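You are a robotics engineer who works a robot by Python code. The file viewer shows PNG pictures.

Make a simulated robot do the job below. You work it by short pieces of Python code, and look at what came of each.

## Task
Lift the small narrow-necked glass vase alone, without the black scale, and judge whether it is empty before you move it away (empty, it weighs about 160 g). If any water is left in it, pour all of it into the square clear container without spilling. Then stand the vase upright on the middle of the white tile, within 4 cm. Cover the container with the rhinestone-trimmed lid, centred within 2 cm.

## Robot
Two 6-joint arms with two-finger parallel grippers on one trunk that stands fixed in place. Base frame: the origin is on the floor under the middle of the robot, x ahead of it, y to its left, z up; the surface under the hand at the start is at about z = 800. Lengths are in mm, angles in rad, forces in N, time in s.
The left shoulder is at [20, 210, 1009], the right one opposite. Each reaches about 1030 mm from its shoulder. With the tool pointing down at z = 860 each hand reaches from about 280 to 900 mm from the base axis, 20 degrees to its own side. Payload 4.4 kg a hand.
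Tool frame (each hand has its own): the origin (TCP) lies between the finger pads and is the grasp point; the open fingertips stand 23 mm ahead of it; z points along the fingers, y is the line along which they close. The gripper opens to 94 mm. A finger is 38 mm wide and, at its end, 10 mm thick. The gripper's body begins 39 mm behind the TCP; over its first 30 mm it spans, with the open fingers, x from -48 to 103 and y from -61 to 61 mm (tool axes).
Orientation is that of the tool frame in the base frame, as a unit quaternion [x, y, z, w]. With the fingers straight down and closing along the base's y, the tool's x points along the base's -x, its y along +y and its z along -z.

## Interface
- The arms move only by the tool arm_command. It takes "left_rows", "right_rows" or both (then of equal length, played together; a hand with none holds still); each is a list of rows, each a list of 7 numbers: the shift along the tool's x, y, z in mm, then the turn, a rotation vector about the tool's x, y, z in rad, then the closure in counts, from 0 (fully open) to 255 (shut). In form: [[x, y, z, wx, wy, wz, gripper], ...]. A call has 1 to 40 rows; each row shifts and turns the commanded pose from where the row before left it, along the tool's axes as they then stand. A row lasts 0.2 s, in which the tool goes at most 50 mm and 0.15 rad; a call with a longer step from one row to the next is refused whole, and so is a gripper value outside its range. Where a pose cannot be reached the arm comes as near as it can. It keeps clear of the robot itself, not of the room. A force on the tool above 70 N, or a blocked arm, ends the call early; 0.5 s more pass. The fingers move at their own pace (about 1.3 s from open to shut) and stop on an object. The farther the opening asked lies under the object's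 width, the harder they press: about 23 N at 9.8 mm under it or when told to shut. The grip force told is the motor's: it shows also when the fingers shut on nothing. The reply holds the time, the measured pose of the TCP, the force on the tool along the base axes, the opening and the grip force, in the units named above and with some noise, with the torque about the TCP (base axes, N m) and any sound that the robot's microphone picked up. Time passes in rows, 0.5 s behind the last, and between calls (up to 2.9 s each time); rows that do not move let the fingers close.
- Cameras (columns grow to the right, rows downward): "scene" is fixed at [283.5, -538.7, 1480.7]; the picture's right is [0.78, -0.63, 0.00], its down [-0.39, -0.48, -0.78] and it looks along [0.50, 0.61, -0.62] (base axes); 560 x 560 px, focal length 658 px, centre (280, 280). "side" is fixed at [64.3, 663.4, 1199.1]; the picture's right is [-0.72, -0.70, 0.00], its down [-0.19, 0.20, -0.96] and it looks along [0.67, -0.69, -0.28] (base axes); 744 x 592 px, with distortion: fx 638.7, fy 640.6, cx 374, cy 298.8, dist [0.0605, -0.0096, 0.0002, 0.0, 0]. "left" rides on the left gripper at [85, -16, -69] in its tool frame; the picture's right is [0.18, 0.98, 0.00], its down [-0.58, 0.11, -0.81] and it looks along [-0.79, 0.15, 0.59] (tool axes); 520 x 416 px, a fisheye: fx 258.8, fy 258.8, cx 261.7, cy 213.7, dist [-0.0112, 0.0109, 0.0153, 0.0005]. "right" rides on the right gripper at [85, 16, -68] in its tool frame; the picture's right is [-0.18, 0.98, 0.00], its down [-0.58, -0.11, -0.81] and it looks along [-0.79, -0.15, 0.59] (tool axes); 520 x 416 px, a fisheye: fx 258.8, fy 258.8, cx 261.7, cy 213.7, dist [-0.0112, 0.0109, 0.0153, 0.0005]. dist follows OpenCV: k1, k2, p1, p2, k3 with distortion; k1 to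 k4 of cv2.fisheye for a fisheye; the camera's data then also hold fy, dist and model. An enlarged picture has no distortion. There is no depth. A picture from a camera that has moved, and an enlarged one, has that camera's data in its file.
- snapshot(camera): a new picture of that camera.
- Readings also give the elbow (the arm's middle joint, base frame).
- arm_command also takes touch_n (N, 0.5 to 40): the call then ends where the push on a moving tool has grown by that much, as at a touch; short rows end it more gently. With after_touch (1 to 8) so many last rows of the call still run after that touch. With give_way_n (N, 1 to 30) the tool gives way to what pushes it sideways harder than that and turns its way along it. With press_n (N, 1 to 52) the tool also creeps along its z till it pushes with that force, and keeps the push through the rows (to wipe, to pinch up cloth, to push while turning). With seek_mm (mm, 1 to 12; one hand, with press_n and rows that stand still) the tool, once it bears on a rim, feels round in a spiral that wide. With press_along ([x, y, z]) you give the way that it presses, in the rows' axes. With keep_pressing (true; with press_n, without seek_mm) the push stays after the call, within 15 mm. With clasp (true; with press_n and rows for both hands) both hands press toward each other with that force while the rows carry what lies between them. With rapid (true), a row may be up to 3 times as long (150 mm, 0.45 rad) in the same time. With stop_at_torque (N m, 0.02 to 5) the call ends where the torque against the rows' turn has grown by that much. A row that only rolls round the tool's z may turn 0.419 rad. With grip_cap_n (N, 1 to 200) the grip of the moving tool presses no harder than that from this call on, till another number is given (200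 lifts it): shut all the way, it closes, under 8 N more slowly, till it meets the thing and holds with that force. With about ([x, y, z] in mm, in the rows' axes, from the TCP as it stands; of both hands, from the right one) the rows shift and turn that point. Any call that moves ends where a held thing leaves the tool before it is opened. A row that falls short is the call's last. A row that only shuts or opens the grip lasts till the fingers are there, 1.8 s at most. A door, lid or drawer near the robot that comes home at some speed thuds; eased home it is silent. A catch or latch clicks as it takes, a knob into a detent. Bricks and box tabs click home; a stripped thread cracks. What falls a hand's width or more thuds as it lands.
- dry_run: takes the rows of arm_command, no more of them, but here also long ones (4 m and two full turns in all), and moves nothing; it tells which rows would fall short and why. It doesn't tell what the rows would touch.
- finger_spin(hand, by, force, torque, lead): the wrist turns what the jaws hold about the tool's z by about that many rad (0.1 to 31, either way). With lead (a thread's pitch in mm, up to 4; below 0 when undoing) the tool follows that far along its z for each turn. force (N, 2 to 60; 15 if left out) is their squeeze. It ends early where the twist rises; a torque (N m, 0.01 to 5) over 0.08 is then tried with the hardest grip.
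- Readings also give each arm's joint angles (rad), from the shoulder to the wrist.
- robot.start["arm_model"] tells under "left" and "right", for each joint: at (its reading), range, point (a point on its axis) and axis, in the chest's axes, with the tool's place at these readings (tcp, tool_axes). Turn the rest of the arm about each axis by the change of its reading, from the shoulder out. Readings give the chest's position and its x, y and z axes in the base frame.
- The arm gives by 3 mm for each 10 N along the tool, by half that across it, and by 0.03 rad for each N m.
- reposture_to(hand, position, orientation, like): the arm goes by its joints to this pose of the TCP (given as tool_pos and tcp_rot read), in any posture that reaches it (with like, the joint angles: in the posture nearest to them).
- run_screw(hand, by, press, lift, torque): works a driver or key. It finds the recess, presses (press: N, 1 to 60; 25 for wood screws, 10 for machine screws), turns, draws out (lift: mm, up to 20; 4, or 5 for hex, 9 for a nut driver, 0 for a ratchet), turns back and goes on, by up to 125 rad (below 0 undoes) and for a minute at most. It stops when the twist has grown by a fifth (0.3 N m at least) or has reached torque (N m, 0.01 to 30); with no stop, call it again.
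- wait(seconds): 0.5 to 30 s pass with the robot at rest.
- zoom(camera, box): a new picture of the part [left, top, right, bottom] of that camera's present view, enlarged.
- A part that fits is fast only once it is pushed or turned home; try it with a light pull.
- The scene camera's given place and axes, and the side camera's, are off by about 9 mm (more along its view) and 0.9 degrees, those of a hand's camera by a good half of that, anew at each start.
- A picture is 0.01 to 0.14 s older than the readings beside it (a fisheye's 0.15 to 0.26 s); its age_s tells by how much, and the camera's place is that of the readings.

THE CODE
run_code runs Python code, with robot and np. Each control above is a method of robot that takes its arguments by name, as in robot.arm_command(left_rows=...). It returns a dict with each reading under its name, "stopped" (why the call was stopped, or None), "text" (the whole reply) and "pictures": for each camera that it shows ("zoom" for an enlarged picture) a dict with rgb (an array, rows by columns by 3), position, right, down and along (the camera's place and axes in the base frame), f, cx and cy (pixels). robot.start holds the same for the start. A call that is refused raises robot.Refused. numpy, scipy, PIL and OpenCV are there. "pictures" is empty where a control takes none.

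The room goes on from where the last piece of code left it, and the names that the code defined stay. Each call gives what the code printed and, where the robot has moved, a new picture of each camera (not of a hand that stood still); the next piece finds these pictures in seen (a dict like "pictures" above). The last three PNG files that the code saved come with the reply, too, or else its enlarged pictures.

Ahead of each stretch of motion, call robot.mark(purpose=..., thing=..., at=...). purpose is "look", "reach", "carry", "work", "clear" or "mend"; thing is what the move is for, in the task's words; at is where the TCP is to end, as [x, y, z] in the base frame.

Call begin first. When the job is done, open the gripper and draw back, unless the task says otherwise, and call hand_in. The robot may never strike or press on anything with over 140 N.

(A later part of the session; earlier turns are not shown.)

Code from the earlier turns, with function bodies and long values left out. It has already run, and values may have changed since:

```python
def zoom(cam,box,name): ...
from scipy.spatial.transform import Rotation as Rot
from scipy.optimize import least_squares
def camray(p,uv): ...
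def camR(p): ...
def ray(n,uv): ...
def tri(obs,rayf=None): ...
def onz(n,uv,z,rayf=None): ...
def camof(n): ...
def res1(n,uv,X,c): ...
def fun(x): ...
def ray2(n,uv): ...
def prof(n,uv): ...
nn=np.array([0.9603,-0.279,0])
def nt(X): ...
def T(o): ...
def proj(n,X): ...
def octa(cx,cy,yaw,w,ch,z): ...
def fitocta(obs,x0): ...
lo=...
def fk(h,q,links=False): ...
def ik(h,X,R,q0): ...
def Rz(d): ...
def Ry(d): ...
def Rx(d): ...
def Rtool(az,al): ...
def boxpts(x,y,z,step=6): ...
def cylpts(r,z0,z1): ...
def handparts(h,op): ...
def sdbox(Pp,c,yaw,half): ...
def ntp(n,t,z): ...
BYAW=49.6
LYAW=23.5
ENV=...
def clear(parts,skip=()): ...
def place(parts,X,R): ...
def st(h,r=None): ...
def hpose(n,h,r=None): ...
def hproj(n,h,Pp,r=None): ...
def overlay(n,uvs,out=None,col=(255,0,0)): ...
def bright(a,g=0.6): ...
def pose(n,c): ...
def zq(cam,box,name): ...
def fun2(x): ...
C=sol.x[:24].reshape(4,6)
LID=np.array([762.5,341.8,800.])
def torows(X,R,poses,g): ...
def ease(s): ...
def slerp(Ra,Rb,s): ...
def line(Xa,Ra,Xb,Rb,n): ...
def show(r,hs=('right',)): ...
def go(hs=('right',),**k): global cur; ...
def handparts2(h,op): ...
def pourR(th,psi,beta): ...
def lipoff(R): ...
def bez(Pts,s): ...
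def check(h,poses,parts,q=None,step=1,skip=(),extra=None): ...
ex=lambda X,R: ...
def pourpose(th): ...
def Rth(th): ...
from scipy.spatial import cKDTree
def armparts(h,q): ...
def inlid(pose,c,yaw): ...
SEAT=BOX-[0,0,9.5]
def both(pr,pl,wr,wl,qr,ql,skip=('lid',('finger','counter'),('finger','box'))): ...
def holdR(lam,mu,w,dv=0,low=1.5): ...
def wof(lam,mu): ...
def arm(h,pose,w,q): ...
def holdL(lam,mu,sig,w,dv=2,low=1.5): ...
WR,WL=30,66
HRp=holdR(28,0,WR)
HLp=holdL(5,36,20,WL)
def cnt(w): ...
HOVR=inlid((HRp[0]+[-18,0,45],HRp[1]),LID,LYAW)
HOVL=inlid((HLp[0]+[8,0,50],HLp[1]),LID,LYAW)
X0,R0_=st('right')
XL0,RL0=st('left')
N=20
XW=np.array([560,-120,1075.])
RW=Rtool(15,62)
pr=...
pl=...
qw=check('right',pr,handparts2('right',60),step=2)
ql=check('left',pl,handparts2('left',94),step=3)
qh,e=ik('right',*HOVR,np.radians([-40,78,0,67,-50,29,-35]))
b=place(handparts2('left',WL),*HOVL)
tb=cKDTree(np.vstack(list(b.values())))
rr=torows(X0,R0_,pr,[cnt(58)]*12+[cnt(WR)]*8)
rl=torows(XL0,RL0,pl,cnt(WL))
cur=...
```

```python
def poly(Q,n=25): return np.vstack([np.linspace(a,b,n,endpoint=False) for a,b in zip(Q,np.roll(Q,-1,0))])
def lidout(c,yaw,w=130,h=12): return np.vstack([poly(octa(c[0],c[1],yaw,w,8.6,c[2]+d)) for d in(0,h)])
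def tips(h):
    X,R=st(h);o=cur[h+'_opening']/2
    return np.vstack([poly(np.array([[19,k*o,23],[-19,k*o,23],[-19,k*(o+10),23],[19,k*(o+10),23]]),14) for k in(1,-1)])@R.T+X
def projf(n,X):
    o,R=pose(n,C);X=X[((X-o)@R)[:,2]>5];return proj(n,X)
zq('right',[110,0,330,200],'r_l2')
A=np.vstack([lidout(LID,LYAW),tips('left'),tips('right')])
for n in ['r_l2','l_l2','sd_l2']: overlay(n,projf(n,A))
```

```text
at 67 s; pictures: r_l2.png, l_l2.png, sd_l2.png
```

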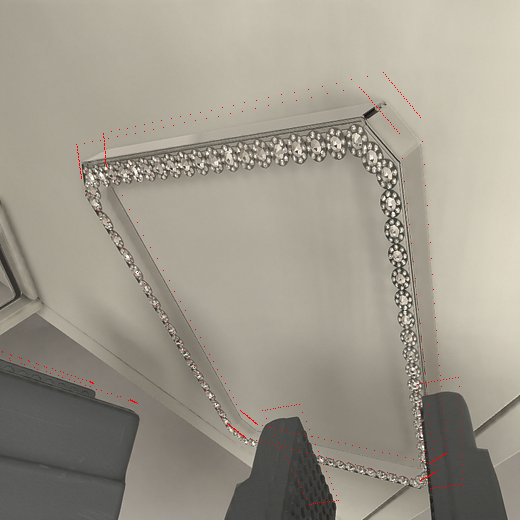

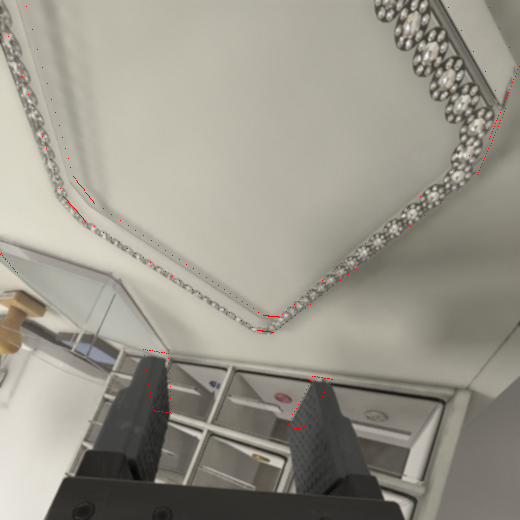

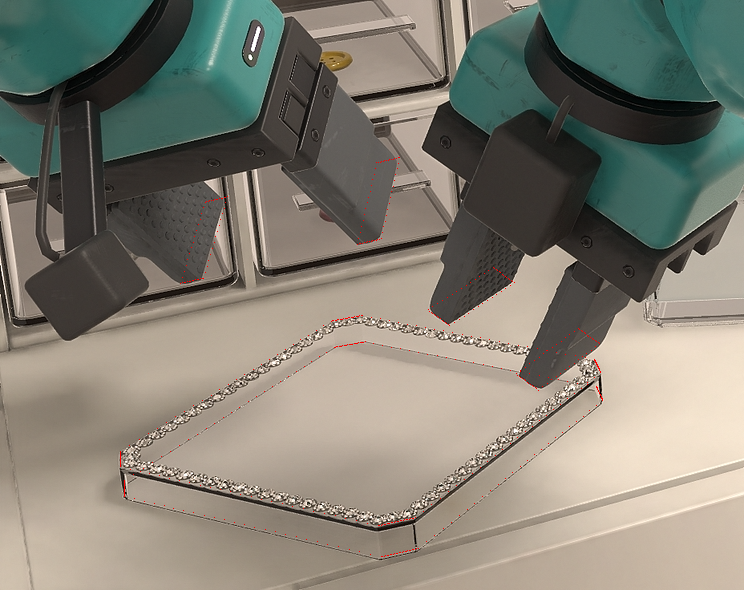

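```python
GR=inlid((HRp[0]+[-5,0,0.5],HRp[1]),LID,LYAW);GL=inlid((HLp[0]+[5,0,0.5],HLp[1]),LID,LYAW)
(Xr,Rr),(Xl,Rl)=st('right'),st('left')
rr=torows(Xr,Rr,line(Xr,Rr,*GR,12),cnt(WR));rl=torows(Xl,Rl,line(Xl,Rl,*GL,12),cnt(WL))
d=robot.dry_run(right_rows=rr,left_rows=rl)['text'];print(d)
assert 'every row' in d
go(('right','left'),right_rows=rr,left_rows=rl,touch_n=4)
print(GR[0],GL[0])
zq('side',[50,380,240,510],'sd_l3');zq('right',[190,40,390,240],'r_l3');zq('left',[220,50,420,250],'l_l3')
```

```text
every row is in reach
t 69.7 stopped stopped in row 11 (left hand): the force on the tool changed by as much as was asked; the commanded pose now lies on the row's line, as far along as the tool got
left_tool_pos: [808.9, 354.7, 852.6]
left_tcp_rot: [0.388, 0.867, -0.243, 0.196]
left_force: [0.3, 0.3, 0.9]
left_ft_torque: [0.07, -0.02, 0.0]
left_opening: 66.1
left_grip_force: 0.0
left_joint angles: [0.216, 1.112, 0.0, 0.78, 0.319, 1.171, -1.199]
right_tool_pos: [698.4, 314.1, 843.9]
right_tcp_rot: [0.812, -0.532, 0.134, -0.201]
right_force: [0.6, 0.4, 0.1]
right_ft_torque: [0.03, 0.01, 0.01]
right_opening: 30.1
right_grip_force: 0.1
right_joint angles: [-0.71, 1.333, 0.0, 1.196, -0.881, 0.517, -0.593]
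left joints allow a turn about the tool's z of: [1.745, -4.189]
right joints allow a turn about the tool's z of: [3.491, -2.443]
stopped in row 11 (left hand): the force on the tool changed by as much as was asked; the commanded pose now lies on the row's line, as far along as the tool got
[700.5 314.9 834. ] [808.9 354.5 842.1]
at 70 s; pictures: scene, right, left, side, sd_l3.png, r_l3.png, l_l3.png
```

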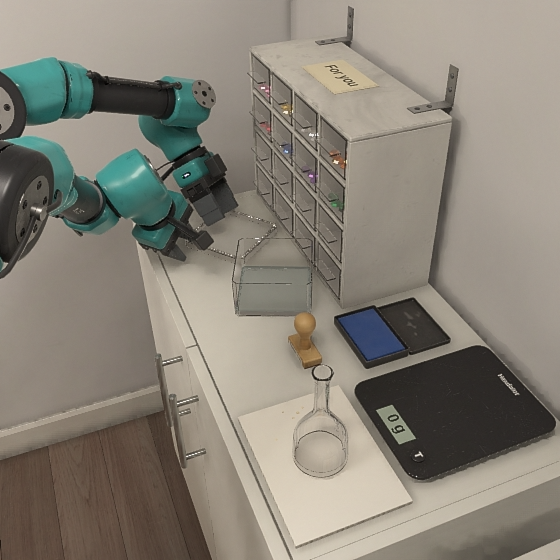

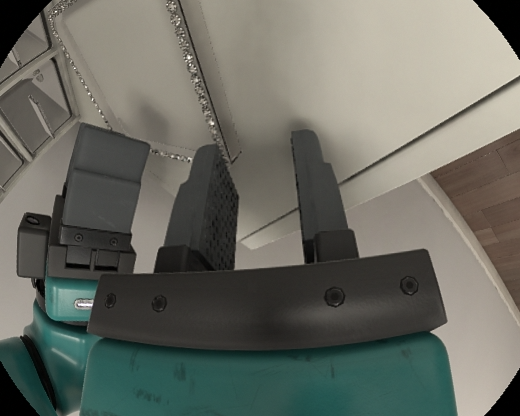

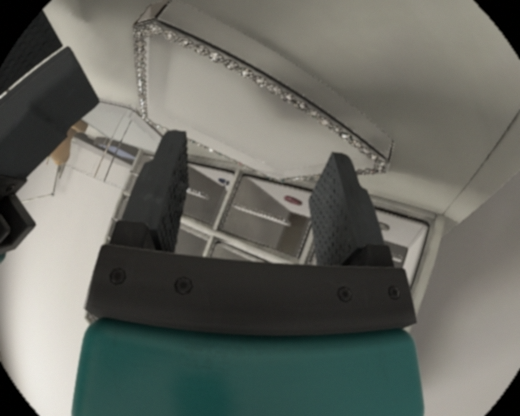

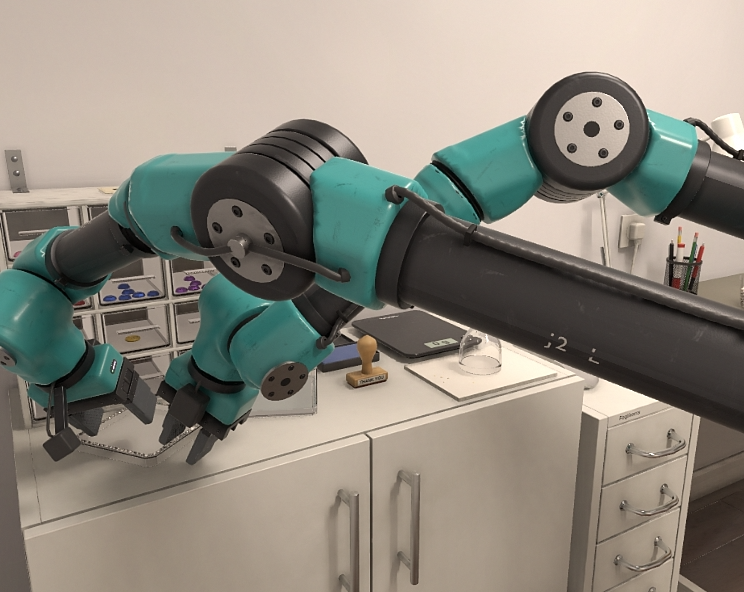

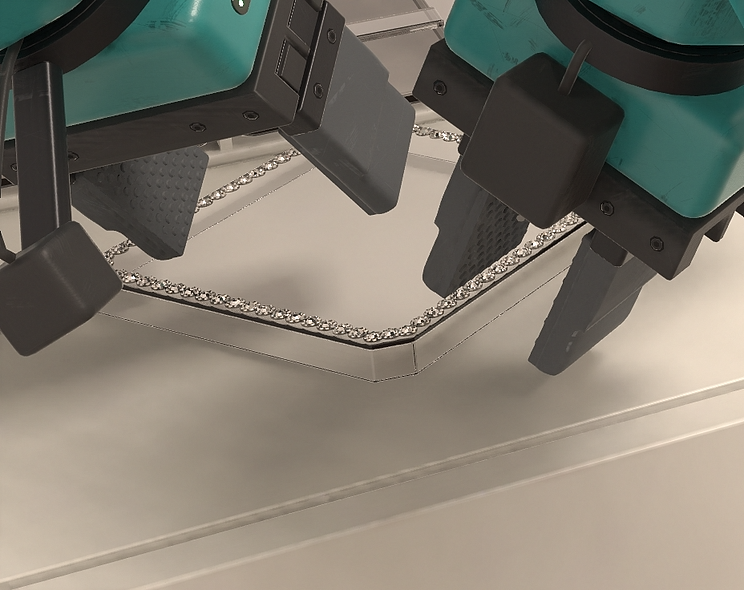

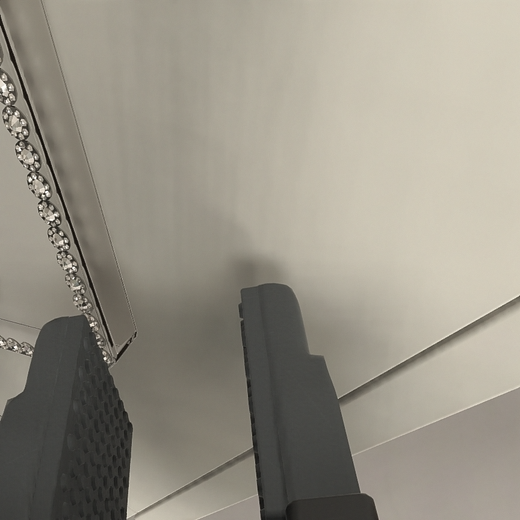

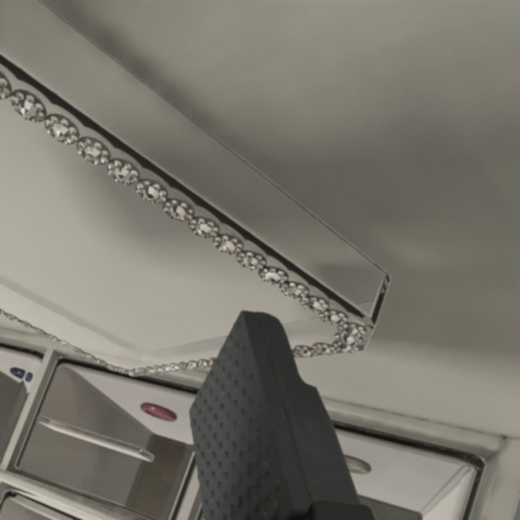

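```python
cur=robot.wait(seconds=1.5);show(cur,('right','left'))
zq('side',[30,370,240,510],'sd_l3');zq('scene',[180,175,300,295],'sc_l3');zq('right',[40,0,260,180],'r_l3')
```

```text
t 71.2 stopped None
left_tool_pos: [808.9, 354.6, 852.5]
left_tcp_rot: [0.388, 0.867, -0.243, 0.196]
left_force: [0.0, 0.0, 1.8]
left_mean force: [0.15, 0.23, 1.35]
left_ft_torque: [0.03, -0.06, 0.05]
left_opening: 66.1
left_grip_force: 0.2
left_joint angles: [0.216, 1.112, 0.0, 0.78, 0.318, 1.171, -1.199]
right_tool_pos: [699.4, 314.8, 843.2]
right_tcp_rot: [0.812, -0.532, 0.134, -0.201]
right_force: [0.5, 0.4, -0.7]
right_mean force: [-0.03, 0.01, 0.01]
right_ft_torque: [-0.04, -0.03, 0.0]
right_opening: 30.1
right_grip_force: 0.0
right_joint angles: [-0.71, 1.33, 0.0, 1.203, -0.887, 0.513, -0.588]
at 71 s; pictures: scene, side, sd_l3.png, sc_l3.png, r_l3.png
```

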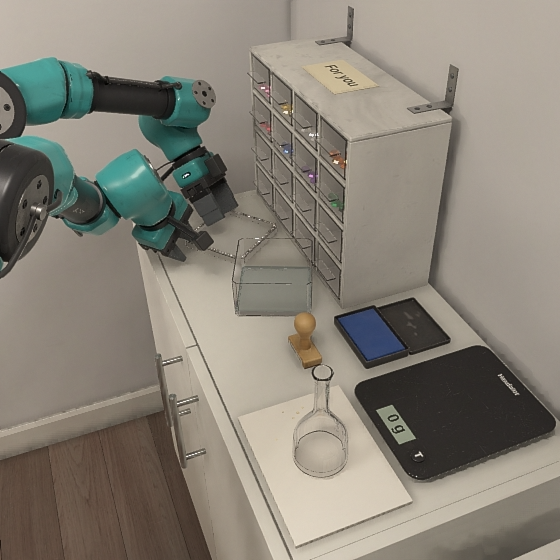

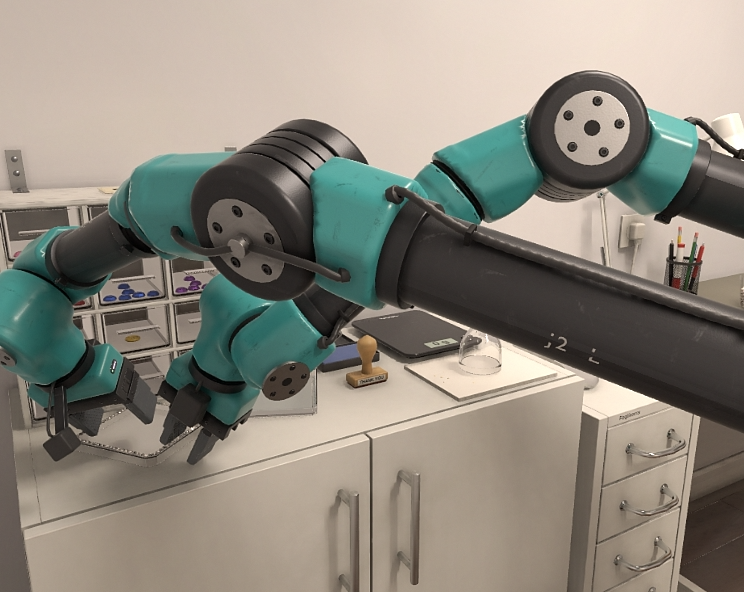

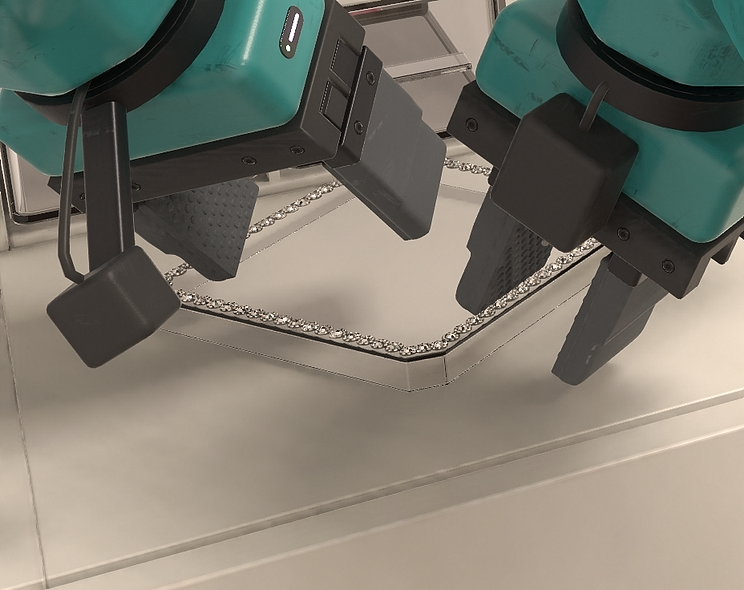

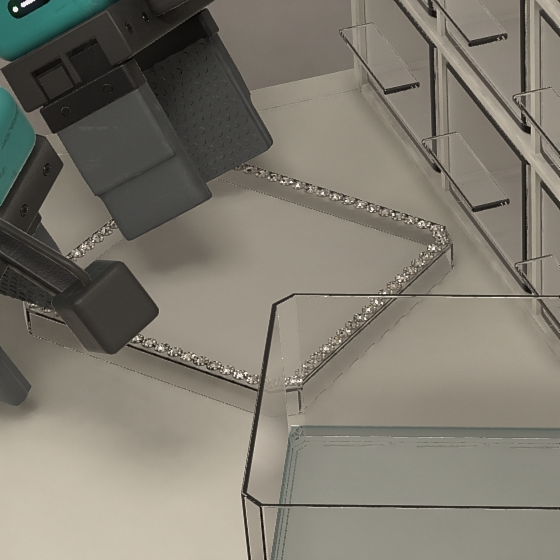

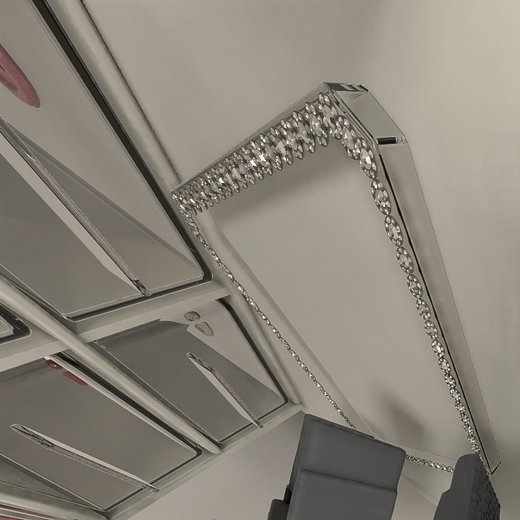

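```python
LV=np.vstack([octa(0,0,0,130.1,8.6,0),octa(0,0,0,130.1,8.6,12.2)])
def fitlid(obs,x0):
    def f(x):
        R=Rot.from_euler('ZYX',x[3:],degrees=True).as_matrix();V=LV@R.T+x[:3];r=[]
        for n,lev,uv in obs:
            q=proj(n,V[8*lev:8*lev+8])-uv;r+=list(q[np.argmin((q**2).sum(1))])
        return np.array(r)
    s=least_squares(f,x0);return s.x,np.abs(s.fun).max()
print(fitlid(lo,[762,342,799,23.4,0,0]))
o3=[('sd_l3',0,(410,391)),('sd_l3',0,(448,385)),('sd_l3',1,(408,358)),('sd_l3',1,(444,352)),('sc_l3',0,(301,412)),('sc_l3',1,(300,386)),('sc_l3',0,(453,265)),('sc_l3',1,(452,240)),('sc_l3',0,(29,335)),('sc_l3',1,(26,309))]
x,e=fitlid(o3,[810,325,799,23.4,0,0]);print(x,e)
X,R=st('left');print('left tip',X+R@[19,33,23],X+R@[19,43,23],'cam',X+R@[92,-17,-75])
X,R=st('right');print('right tips',X+R@[0,15,23],X+R@[0,-15,23],'cam',X+R@[92,17,-75])
print(octa(*LID[:2],LYAW,130,8.6,812));print(octa(*x[:2],x[3],130,8.6,812))
```

```text
(array([762.8, 341.7, 798.7,  23.4,   0.1,  -0.1]), np.float64(2.1959620136019566))
[812.4 315.2 799.   21.7  -0.3  -0. ] 1.093431153658571
left tip [825.9 371.5 815.1] [833.6 377.4 812.4] cam [727.3 440.9 868.8]
right tips [697.2 313.7 815.9] [721.5 324.3 829.9] cam [690.  210.6 901.8]
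[[799.6 419.4 812. ]
 [788.3 423.9 812. ]
 [684.9 378.9 812. ]
 [680.4 367.6 812. ]
 [725.4 264.2 812. ]
 [736.7 259.7 812. ]
 [840.1 304.7 812. ]
 [844.6 316.  812. ]]
[[851.9 391.7 812. ]
 [840.7 396.5 812. ]
 [736.  354.7 812. ]
 [731.2 343.5 812. ]
 [772.9 238.8 812. ]
 [784.1 234.  812. ]
 [888.9 275.7 812. ]
 [893.7 286.9 812. ]]
at 71 s; pictures: none, as the robot has not moved
```

```python
LID=np.array([812.4,315.2,799.6]);LYAW=21.7
ENV['lid']=[(LID+[0,0,6.5],LYAW,[65,65,6.5])]
print(nt(LID))
for pR,wr,pL,wl in [(HRp,WR,HLp,WL),(HRp,WR,holdL(2,38,20,70),70),(holdR(32,0,26),26,holdL(2,38,20,70),70),(holdR(30,0,26),26,holdL(2,40,20,70),70),(holdR(30,0,26),26,holdL(3,40,20,66),66)]:
    qr=np.array(cur['right_joint angles']);ql=np.array(cur['left_joint angles']);print('--')
    for c,yaw in [(LID+[6,2,12],LYAW),(LID,LYAW),(LID+[-30,-10,80],LYAW+4),(SEAT+[-15,80,25],BYAW-8),(SEAT,BYAW)]:
        qr,ql,e,ca,cb,dm=both(inlid(pR,c,yaw),inlid(pL,c,yaw),wr,wl,qr,ql)
        print(np.degrees(qr[3:]).round(),np.degrees(ql[3:]).round(),round(e,3),ca,cb,dm)
```

```text
[692.2 529.3 799.6]
--
[ 52. -39.  36. -48.] [  8.  17.  86. -62.] 0.008 (9.5, 'cam', 'box') (0.5, 'finger', 'handles') [(0.5, 'wrist', 'fore'), (0.7, 'fore', 'elbow'), (1.2, 'fore', 'fore')]
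[ 55. -42.  34. -46.] [ 19.  17.  79. -64.] 0.0 (0.3, 'cam', 'box') (3.9, 'finger', 'handles') [(0.8, 'fore', 'elbow'), (11.9, 'wrist', 'fore'), (12.4, 'fore', 'fore')]
[ 66. -40.  33. -49.] [ 44.  17.  68. -61.] 0.0 (78.0, 'cam', 'box') (31.9, 'finger', 'handles') [(23.5, 'finger', 'finger'), (30.3, 'body', 'body'), (33.9, 'body', 'finger')]
[ 84. -31.  22. -75.] [ 69.  17.  42. -46.] 0.0 (61.6, 'body', 'box') (39.8, 'finger', 'handles') [(23.5, 'finger', 'finger'), (30.3, 'body', 'body'), (33.9, 'body', 'finger')]
[  84.  -15.   22. -105.] [ 73.  13.  30. -32.] 0.0 (23.3, 'body', 'stamp') (24.8, 'finger', 'cab') [(23.5, 'finger', 'finger'), (30.3, 'body', 'body'), (33.9, 'body', 'finger')]
--
[ 52. -39.  36. -48.] [ 26.  19.  73. -65.] 0.0 (9.5, 'cam', 'box') (2.0, 'finger', 'handles') [(2.5, 'fore', 'elbow'), (19.4, 'wrist', 'fore'), (19.7, 'finger', 'finger')]
[ 55. -42.  34. -46.] [ 31.  19.  70. -67.] 0.0 (0.3, 'cam', 'box') (5.2, 'finger', 'handles') [(8.8, 'fore', 'elbow'), (19.7, 'finger', 'finger'), (25.7, 'body', 'body')]
[ 66. -40.  33. -49.] [ 50.  20.  62. -63.] 0.0 (78.0, 'cam', 'box') (32.3, 'finger', 'handles') [(19.7, 'finger', 'finger'), (25.7, 'body', 'body'), (27.0, 'body', 'finger')]
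[ 84. -31.  22. -75.] [ 73.  19.  37. -48.] 0.0 (61.6, 'body', 'box') (40.4, 'finger', 'handles') [(19.7, 'finger', 'finger'), (25.7, 'body', 'body'), (27.0, 'body', 'finger')]
[  84.  -15.   22. -105.] [ 76.  13.  25. -32.] 0.0 (23.3, 'body', 'stamp') (26.0, 'finger', 'cab') [(19.7, 'finger', 'finger'), (25.7, 'body', 'body'), (27.0, 'body', 'finger')]
--
[ 60. -51.  29. -37.] [ 26.  19.  73. -65.] 0.0 (5.6, 'cam', 'box') (2.0, 'finger', 'handles') [(4.8, 'fore', 'elbow'), (24.5, 'finger', 'finger'), (28.0, 'wrist', 'fore')]
[ 63. -55.  28. -33.] [ 31.  19.  70. -67.] 0.0 (-0.6, 'cam', 'box') (5.2, 'finger', 'handles') [(17.9, 'fore', 'elbow'), (24.5, 'finger', 'finger'), (33.2, 'body', 'body')]
[ 73. -51.  27. -38.] [ 50.  20.  62. -63.] 0.0 (74.1, 'cam', 'box') (32.3, 'finger', 'handles') [(24.5, 'finger', 'finger'), (33.2, 'body', 'body'), (34.7, 'body', 'finger')]
[ 89. -42.  15. -65.] [ 73.  19.  37. -48.] 0.0 (58.2, 'body', 'box') (40.4, 'finger', 'handles') [(24.5, 'finger', 'finger'), (33.2, 'body', 'body'), (34.7, 'body', 'finger')]
[  86.  -12.   17. -108.] [ 76.  13.  25. -32.] 0.0 (18.6, 'body', 'stamp') (26.0, 'finger', 'cab') [(24.5, 'finger', 'finger'), (33.2, 'body', 'body'), (34.7, 'body', 'finger')]
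--
[ 57. -45.  33. -43.] [ 26.  21.  73. -67.] 0.0 (7.0, 'cam', 'box') (2.8, 'finger', 'handles') [(3.2, 'fore', 'elbow'), (23.8, 'finger', 'finger'), (28.9, 'wrist', 'fore')]
[ 60. -48.  31. -40.] [ 31.  21.  71. -68.] 0.0 (0.4, 'cam', 'box') (5.7, 'finger', 'handles') [(15.2, 'fore', 'elbow'), (23.8, 'finger', 'finger'), (31.0, 'body', 'body')]
[ 70. -45.  30. -44.] [ 50.  22.  62. -65.] 0.0 (75.6, 'cam', 'box') (32.6, 'finger', 'handles') [(23.8, 'finger', 'finger'), (31.0, 'body', 'body'), (32.1, 'body', 'finger')]
[ 87. -36.  19. -71.] [ 73.  22.  36. -51.] 0.0 (59.7, 'body', 'box') (40.8, 'finger', 'handles') [(23.8, 'finger', 'finger'), (31.0, 'body', 'body'), (32.1, 'body', 'finger')]
[  85.  -14.   19. -106.] [ 76.  17.  23. -36.] 0.0 (20.5, 'body', 'stamp') (26.6, 'finger', 'cab') [(23.8, 'finger', 'finger'), (31.0, 'body', 'body'), (32.1, 'body', 'finger')]
--
[ 57. -45.  33. -43.] [ 21.  21.  77. -66.] 0.0 (7.0, 'cam', 'box') (2.3, 'finger', 'handles') [(1.0, 'fore', 'elbow'), (24.4, 'wrist', 'fore'), (24.7, 'fore', 'fore')]
[ 60. -48.  31. -40.] [ 27.  21.  74. -67.] 0.0 (0.4, 'cam', 'box') (5.2, 'finger', 'handles') [(7.3, 'fore', 'elbow'), (27.5, 'finger', 'finger'), (33.2, 'wrist', 'fore')]
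[ 70. -45.  30. -44.] [ 48.  22.  64. -65.] 0.0 (75.6, 'cam', 'box') (32.4, 'finger', 'handles') [(27.5, 'finger', 'finger'), (34.2, 'body', 'body'), (37.2, 'body', 'finger')]
[ 87. -36.  19. -71.] [ 72.  23.  38. -51.] 0.0 (59.7, 'body', 'box') (40.6, 'finger', 'handles') [(27.5, 'finger', 'finger'), (34.2, 'body', 'body'), (37.2, 'body', 'finger')]
[  85.  -14.   19. -106.] [ 75.  19.  25. -38.] 0.0 (20.5, 'body', 'stamp') (26.4, 'finger', 'cab') [(27.5, 'finger', 'finger'), (34.2, 'body', 'body'), (37.2, 'body', 'finger')]
at 71 s; pictures: none, as the robot has not moved
```

```python
for c,yaw in [((762,345),22),((765,360),30),((770,365),38),((765,375),38),((770,380),45),((780,390),45),((770,395),50),((750,375),50)]:
    c=np.r_[c,799.6]
    qr,ql,e,ca,cb,dm=both(inlid(HRp,c,yaw),inlid(HLp,c,yaw),WR,WL,np.array(cur['right_joint angles']),np.array(cur['left_joint angles']))
    print(c,yaw,'front n',(octa(*c[:2],yaw,130,8.6,0)@nn).min().round(),np.degrees(qr[3:]).round(),np.degrees(ql[3:]).round(),round(e,3),ca,cb,[d for d in dm if d[1] not in('finger','body')])
```

```text
[762.  345.  799.6] 22 front n 550.0 [ 65. -49.  31. -34.] [ 46.  18.  67. -71.] 0.0 (36.8, 'cam', 'box') (34.9, 'cam', 'counter') []
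[765.  360.  799.6] 30 front n 548.0 [ 61. -41.  30. -49.] [ 48.  19.  62. -66.] 0.0 (28.0, 'cam', 'box') (34.9, 'cam', 'counter') []
[770.  365.  799.6] 38 front n 552.0 [ 57. -31.  30. -67.] [ 51.  19.  55. -61.] 0.0 (12.6, 'cam', 'box') (34.9, 'cam', 'counter') []
[765.  375.  799.6] 38 front n 544.0 [ 56. -31.  31. -66.] [ 52.  20.  56. -61.] 0.0 (20.1, 'cam', 'box') (34.9, 'cam', 'counter') []
[770.  380.  799.6] 45 front n 549.0 [ 50. -22.  33. -82.] [ 54.  20.  50. -57.] 0.0 (8.6, 'cam', 'box') (34.9, 'cam', 'counter') []
[780.  390.  799.6] 45 front n 556.0 [ 43. -20.  38. -84.] [ 50.  19.  53. -56.] 0.0 (9.7, 'cam', 'box') (34.9, 'cam', 'counter') []
[770.  395.  799.6] 50 front n 547.0 [ 43. -16.  38. -92.] [ 56.  20.  47. -53.] 0.0 (13.8, 'cam', 'box') (34.9, 'cam', 'counter') []
[750.  375.  799.6] 50 front n 533.0 [ 57. -19.  30. -88.] [ 64.  21.  43. -55.] 0.0 (9.0, 'cam', 'box') (35.0, 'cam', 'counter') []
at 71 s; pictures: none, as the robot has not moved
```

```python
(Xr,Rr),(Xl,Rl)=st('right'),st('left')
Xr2=Xr+[-42,5,10];Xl2=Xl+[-58,36,0]
for s in (0,.33,.66,1):
    qr,ql,e,ca,cb,dm=both((Xr2,Rr),(Xl+s*(Xl2-Xl),Rl),WR,WL,np.array(cur['right_joint angles']),np.array(cur['left_joint angles']));print(np.degrees(qr[3:]).round(),ca,cb,dm)
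    assert dm[0][0]>12
robot.mark(purpose='mend',thing='rhinestone-trimmed lid',at=Xr2.tolist())
go(right_rows=torows(Xr,Rr,line(Xr,Rr,Xr2,Rr,5),cnt(WR)))
robot.mark(purpose='mend',thing='rhinestone-trimmed lid',at=Xl2.tolist())
rows=[[0,0,0,0,0,0,cnt(WL)]]*2+torows(Xl,Rl,line(Xl,Rl,Xl2,Rl,16),cnt(WL))
go(('left',),left_rows=rows,press_n=4,press_along=(Rl.T@[0,0,-1.]).tolist())
zq('side',[30,370,240,510],'sd_l4');zq('scene',[150,170,280,300],'sc_l4')
```

```text
[ 78. -58.  27. -23.] (67.0, 'body', 'counter') (46.2, 'cam', 'counter') [(22.7, 'fore', 'elbow'), (38.4, 'wrist', 'fore'), (45.8, 'j6', 'fore')]
[ 78. -58.  27. -23.] (67.0, 'body', 'counter') (46.2, 'cam', 'counter') [(46.3, 'fore', 'elbow'), (57.0, 'finger', 'finger'), (58.4, 'j6', 'fore')]
[ 78. -58.  27. -23.] (67.0, 'body', 'counter') (46.2, 'cam', 'counter') [(44.3, 'finger', 'finger'), (56.2, 'finger', 'body'), (56.9, 'body', 'body')]
[ 78. -58.  27. -23.] (67.0, 'body', 'counter') (47.5, 'cam', 'counter') [(33.3, 'finger', 'finger'), (48.9, 'body', 'body'), (51.8, 'body', 'finger')]
t 72.7 stopped None
right_tool_pos: [657.6, 318.0, 853.3]
right_tcp_rot: [0.812, -0.532, 0.134, -0.201]
right_force: [0.8, 0.1, 0.0]
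right_ft_torque: [0.06, 0.04, 0.0]
right_opening: 30.1
right_grip_force: 0.0
right_joint angles: [-0.745, 1.26, 0.0, 1.368, -1.023, 0.473, -0.398]
right joints allow a turn about the tool's z of: [3.316, -2.618]
t 76.6 stopped None
left_tool_pos: [751.2, 390.4, 852.2]
left_tcp_rot: [0.389, 0.867, -0.241, 0.197]
left_force: [1.0, -0.6, 3.3]
left_ft_torque: [0.09, -0.11, -0.01]
left_opening: 65.9
left_grip_force: 0.0
left_joint angles: [0.278, 0.974, 0.0, 1.047, 0.342, 1.065, -1.307]
left joints allow a turn about the tool's z of: [1.571, -4.189]
at 77 s; pictures: scene, right, left, side, sd_l4.png, sc_l4.png
```

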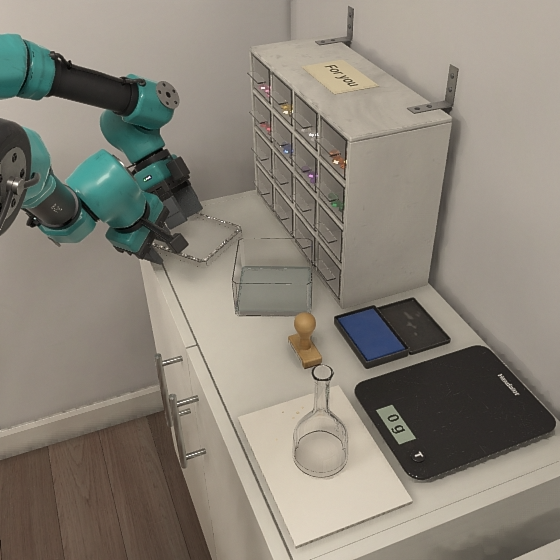

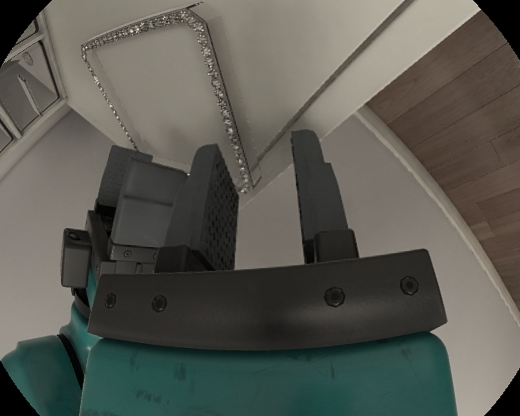

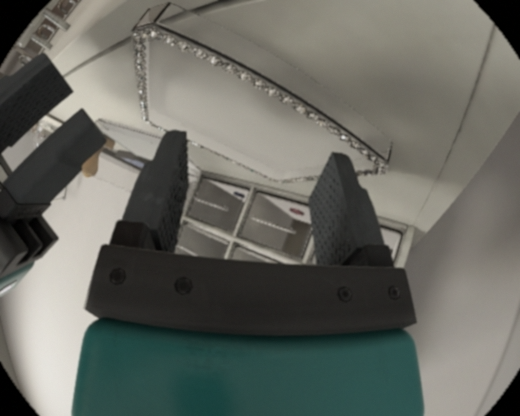

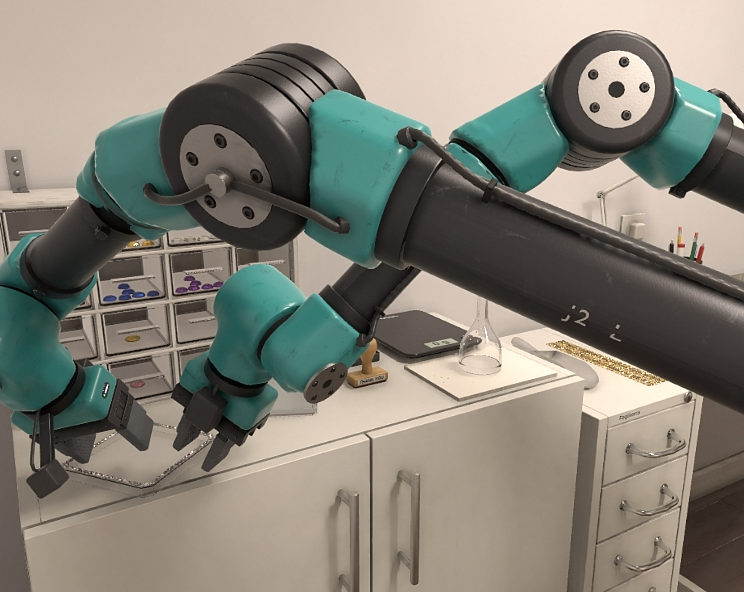

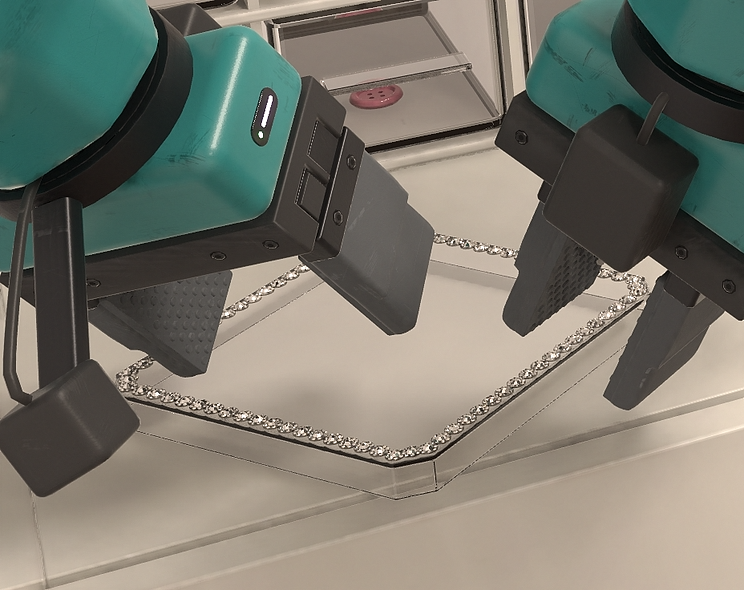

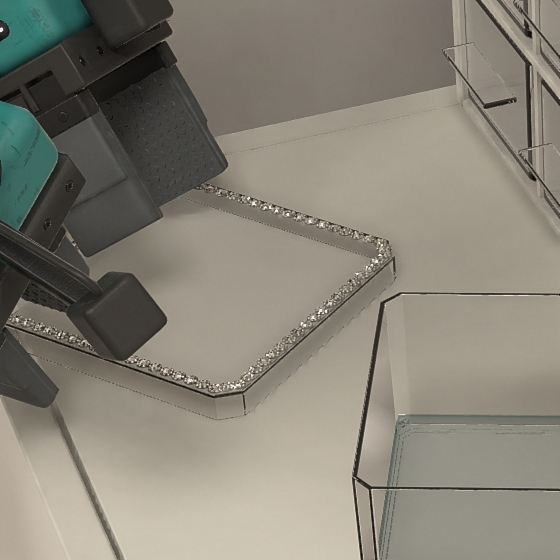

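```python
o4=[('sd_l4',0,(396,499)),('sd_l4',0,(438,491)),('sd_l4',1,(393,462)),('sd_l4',1,(434,455)),('sc_l4',0,(246,415)),('sc_l4',1,(244,391)),('sc_l4',0,(219,419)),('sc_l4',1,(216,395)),('sc_l4',0,(395,277)),('sc_l4',1,(394,254))]
x,e=fitlid(o4,[754,351,799,21.7,0,0]);print(x,e)
assert e<3 and abs(x[0]-754.7)<5 and abs(x[1]-351)<5
LID=np.array([x[0],x[1],799.9]);LYAW=x[3]
ENV['lid']=[(LID+[0,0,6.],LYAW,[65,65,6.])]
GR=inlid((HRp[0]+[-4,0,0.3],HRp[1]),LID,LYAW);GL=inlid((HLp[0]+[4,0,0.3],HLp[1]),LID,LYAW)
(Xr,Rr),(Xl,Rl)=st('right'),st('left')
N=14;ss=[ease(s) for s in np.arange(1,N+1)/N]
pl=[(bez([Xl,Xl+[0,0,20],GL[0]+[4,0,30],GL[0]+[4,2,30],GL[0]+[0,0,6]],s),slerp(Rl,GL[1],s)) for s in ss]
pr=[(bez([Xr,Xr,Xr+[10,0,-3],GR[0]+[-6,-2,10],GR[0]+[0,0,6]],s),slerp(Rr,GR[1],s)) for s in ss]
qr,ql=np.array(cur['right_joint angles']),np.array(cur['left_joint angles'])
for a,b in zip(pr,pl):
    qr,ql,e,ca,cb,dm=both(a,b,WR,WL,qr,ql,skip=());print(ca,cb,dm[0]);assert dm[0][0]>15
robot.mark(purpose='reach',thing='rhinestone-trimmed lid',at=GR[0].tolist())
go(('right','left'),right_rows=torows(Xr,Rr,pr,cnt(WR)),left_rows=torows(Xl,Rl,pl,cnt(WL)))
if cur['stopped'] is None and abs(cur['left_force'][2])<2.5 and abs(cur['right_force'][2])<2.5:
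    (Xr,Rr),(Xl,Rl)=st('right'),st('left')
    go(('right','left'),right_rows=torows(Xr,Rr,line(Xr,Rr,*GR,4),cnt(WR)),left_rows=torows(Xl,Rl,line(Xl,Rl,*GL,4),cnt(WL)),touch_n=3.5)
print(GR[0],GL[0])
zq('side',[50,380,240,510],'sd_l5');zq('right',[190,40,390,240],'r_l5');zq('left',[220,50,420,250],'l_l5')
```

```text
[756.  350.2 798.9  22.3  -0.2   0.3] 1.4672207916410684
(20.2, 'finger', 'counter') (1.5, 'finger', 'lid') (34.4, 'finger', 'finger')
(20.1, 'finger', 'counter') (4.4, 'finger', 'lid') (34.3, 'finger', 'finger')
(19.9, 'finger', 'counter') (8.2, 'finger', 'lid') (35.3, 'finger', 'finger')
(19.4, 'finger', 'counter') (11.9, 'finger', 'lid') (38.1, 'finger', 'finger')
(18.6, 'finger', 'counter') (14.9, 'finger', 'lid') (41.9, 'finger', 'finger')
(17.4, 'finger', 'counter') (16.8, 'finger', 'lid') (45.7, 'finger', 'finger')
(15.8, 'finger', 'counter') (17.8, 'finger', 'lid') (47.9, 'finger', 'finger')
(14.0, 'finger', 'counter') (18.3, 'finger', 'lid') (47.9, 'finger', 'finger')
(12.1, 'finger', 'counter') (16.8, 'finger', 'lid') (41.7, 'fore', 'elbow')
(10.3, 'finger', 'counter') (13.7, 'finger', 'lid') (38.1, 'fore', 'elbow')
(8.4, 'finger', 'lid') (9.7, 'finger', 'lid') (36.4, 'fore', 'elbow')
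(5.8, 'finger', 'lid') (5.9, 'finger', 'lid') (34.2, 'finger', 'finger')
(4.4, 'finger', 'lid') (4.3, 'finger', 'lid') (32.2, 'finger', 'finger')
(4.0, 'finger', 'lid') (4.0, 'finger', 'lid') (31.5, 'finger', 'finger')
t 79.9 stopped None
left_tool_pos: [802.2, 361.6, 844.3]
left_tcp_rot: [0.395, 0.863, -0.248, 0.193]
left_force: [-0.1, -0.6, -1.1]
left_ft_torque: [0.0, 0.01, -0.01]
left_opening: 66.1
left_grip_force: 0.0
left_joint angles: [0.23, 1.107, 0.0, 0.799, 0.325, 1.176, -1.229]
right_tool_pos: [693.9, 325.1, 839.1]
right_tcp_rot: [0.807, -0.539, 0.136, -0.2]
right_force: [0.3, -1.0, -0.7]
right_ft_torque: [-0.01, 0.0, -0.02]
right_opening: 30.1
right_grip_force: 0.0
right_joint angles: [-0.724, 1.351, 0.0, 1.173, -0.88, 0.531, -0.565]
left joints allow a turn about the tool's z of: [1.745, -4.189]
right joints allow a turn about the tool's z of: [3.491, -2.443]
t 81.0 stopped None
left_tool_pos: [800.6, 361.1, 843.0]
left_tcp_rot: [0.396, 0.864, -0.243, 0.195]
left_force: [0.8, 0.0, -0.9]
left_ft_torque: [0.04, -0.01, 0.01]
left_opening: 66.1
left_grip_force: 0.0
left_joint angles: [0.23, 1.107, 0.0, 0.81, 0.319, 1.161, -1.234]
right_tool_pos: [694.3, 326.1, 833.3]
right_tcp_rot: [0.805, -0.541, 0.133, -0.203]
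right_force: [-0.5, 0.3, 0.0]
right_ft_torque: [0.0, 0.02, 0.0]
right_opening: 30.1
right_grip_force: 0.1
right_joint angles: [-0.723, 1.36, 0.0, 1.173, -0.888, 0.522, -0.55]
left joints allow a turn about the tool's z of: [1.745, -4.189]
right joints allow a turn about the tool's z of: [3.491, -2.443]
[694.4 324.9 833.7] [801.7 361.6 841.8]
at 81 s; pictures: scene, right, left, side, sd_l5.png, r_l5.png, l_l5.png
```

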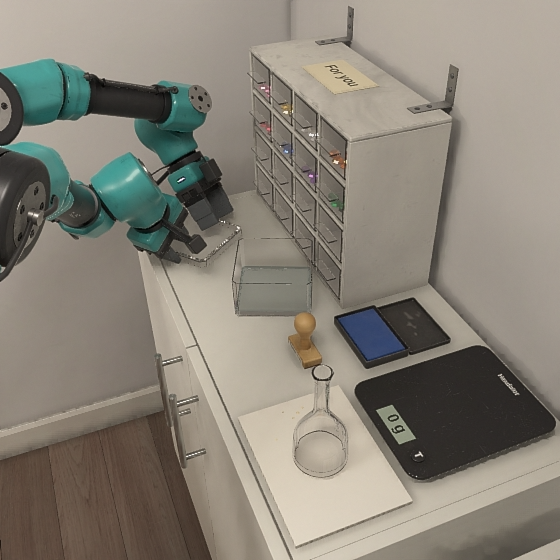

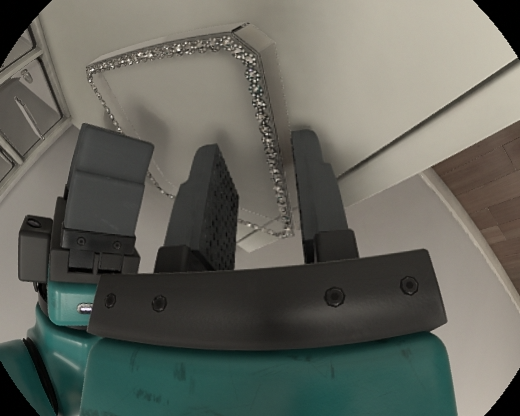

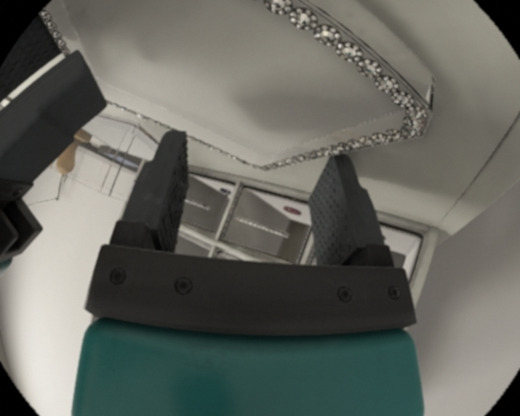

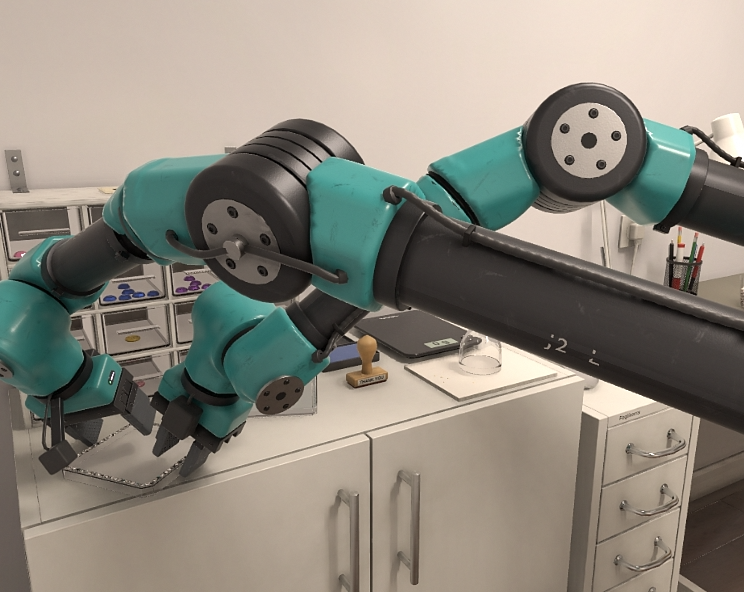

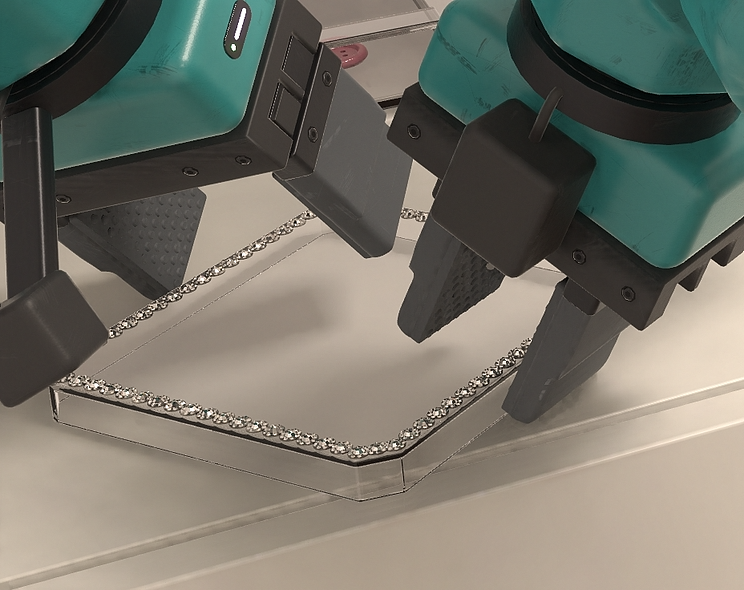

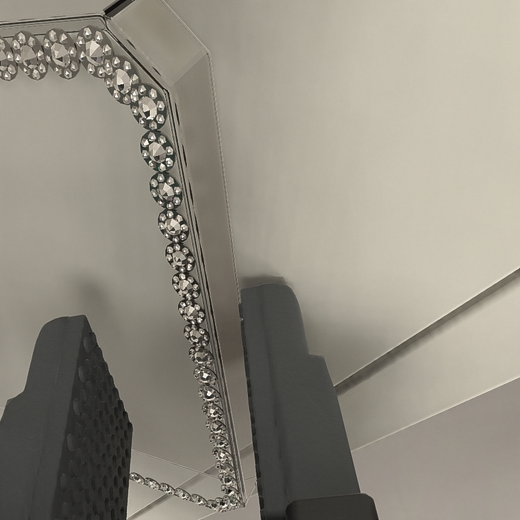

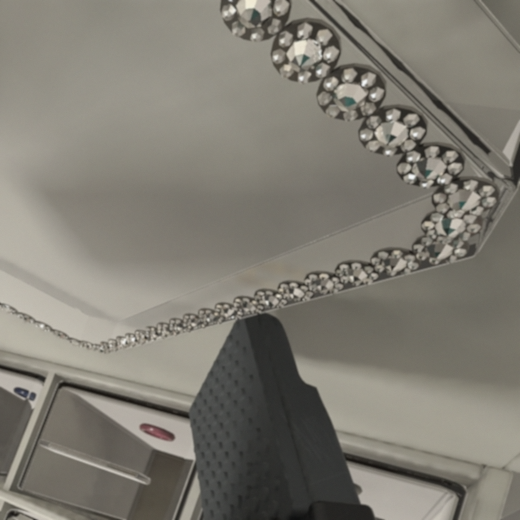

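```python
o5=[('sd_l5',0,(359,501)),('sd_l5',0,(405,492)),('sd_l5',1,(356,461)),('sd_l5',1,(402,454)),('sd_l5',0,(55,421))]
print(fitlid(o5+o4[4:],[756,350,799,22,0,0]))
zq('left',[300,115,380,195],'l_l6');zq('side',[60,415,130,475],'sd_l6')
A=np.vstack([np.vstack([poly(octa(756,350.2,22.3,130.1,8.6,z),120) for z in(798.9,811.1)]),tips('left'),tips('right')])
for n in ['l_l6','sd_l6','l_l5']: overlay(n,projf(n,A))
def tolid(X): return Rz(LYAW).T@(X-LID)
X,R=st('left');print(tolid(X+R@[19,33,23]),tolid(X+R@[19,43,23]))
X,R=st('right');print(tolid(X+R@[19,15,23]),tolid(X+R@[-19,15,23]))
```

```text
(array([756.1, 349.9, 798.7,  22.1,  -0.1,  -0.1]), np.float64(1.6588361816535553))
[67.9  2.   5.8] [77.3  4.3  3.1]
[-68.6 -17.7   5.9] [-68.6  20.3   6.2]
at 81 s; pictures: l_l6.png, sd_l6.png, l_l5.png
```

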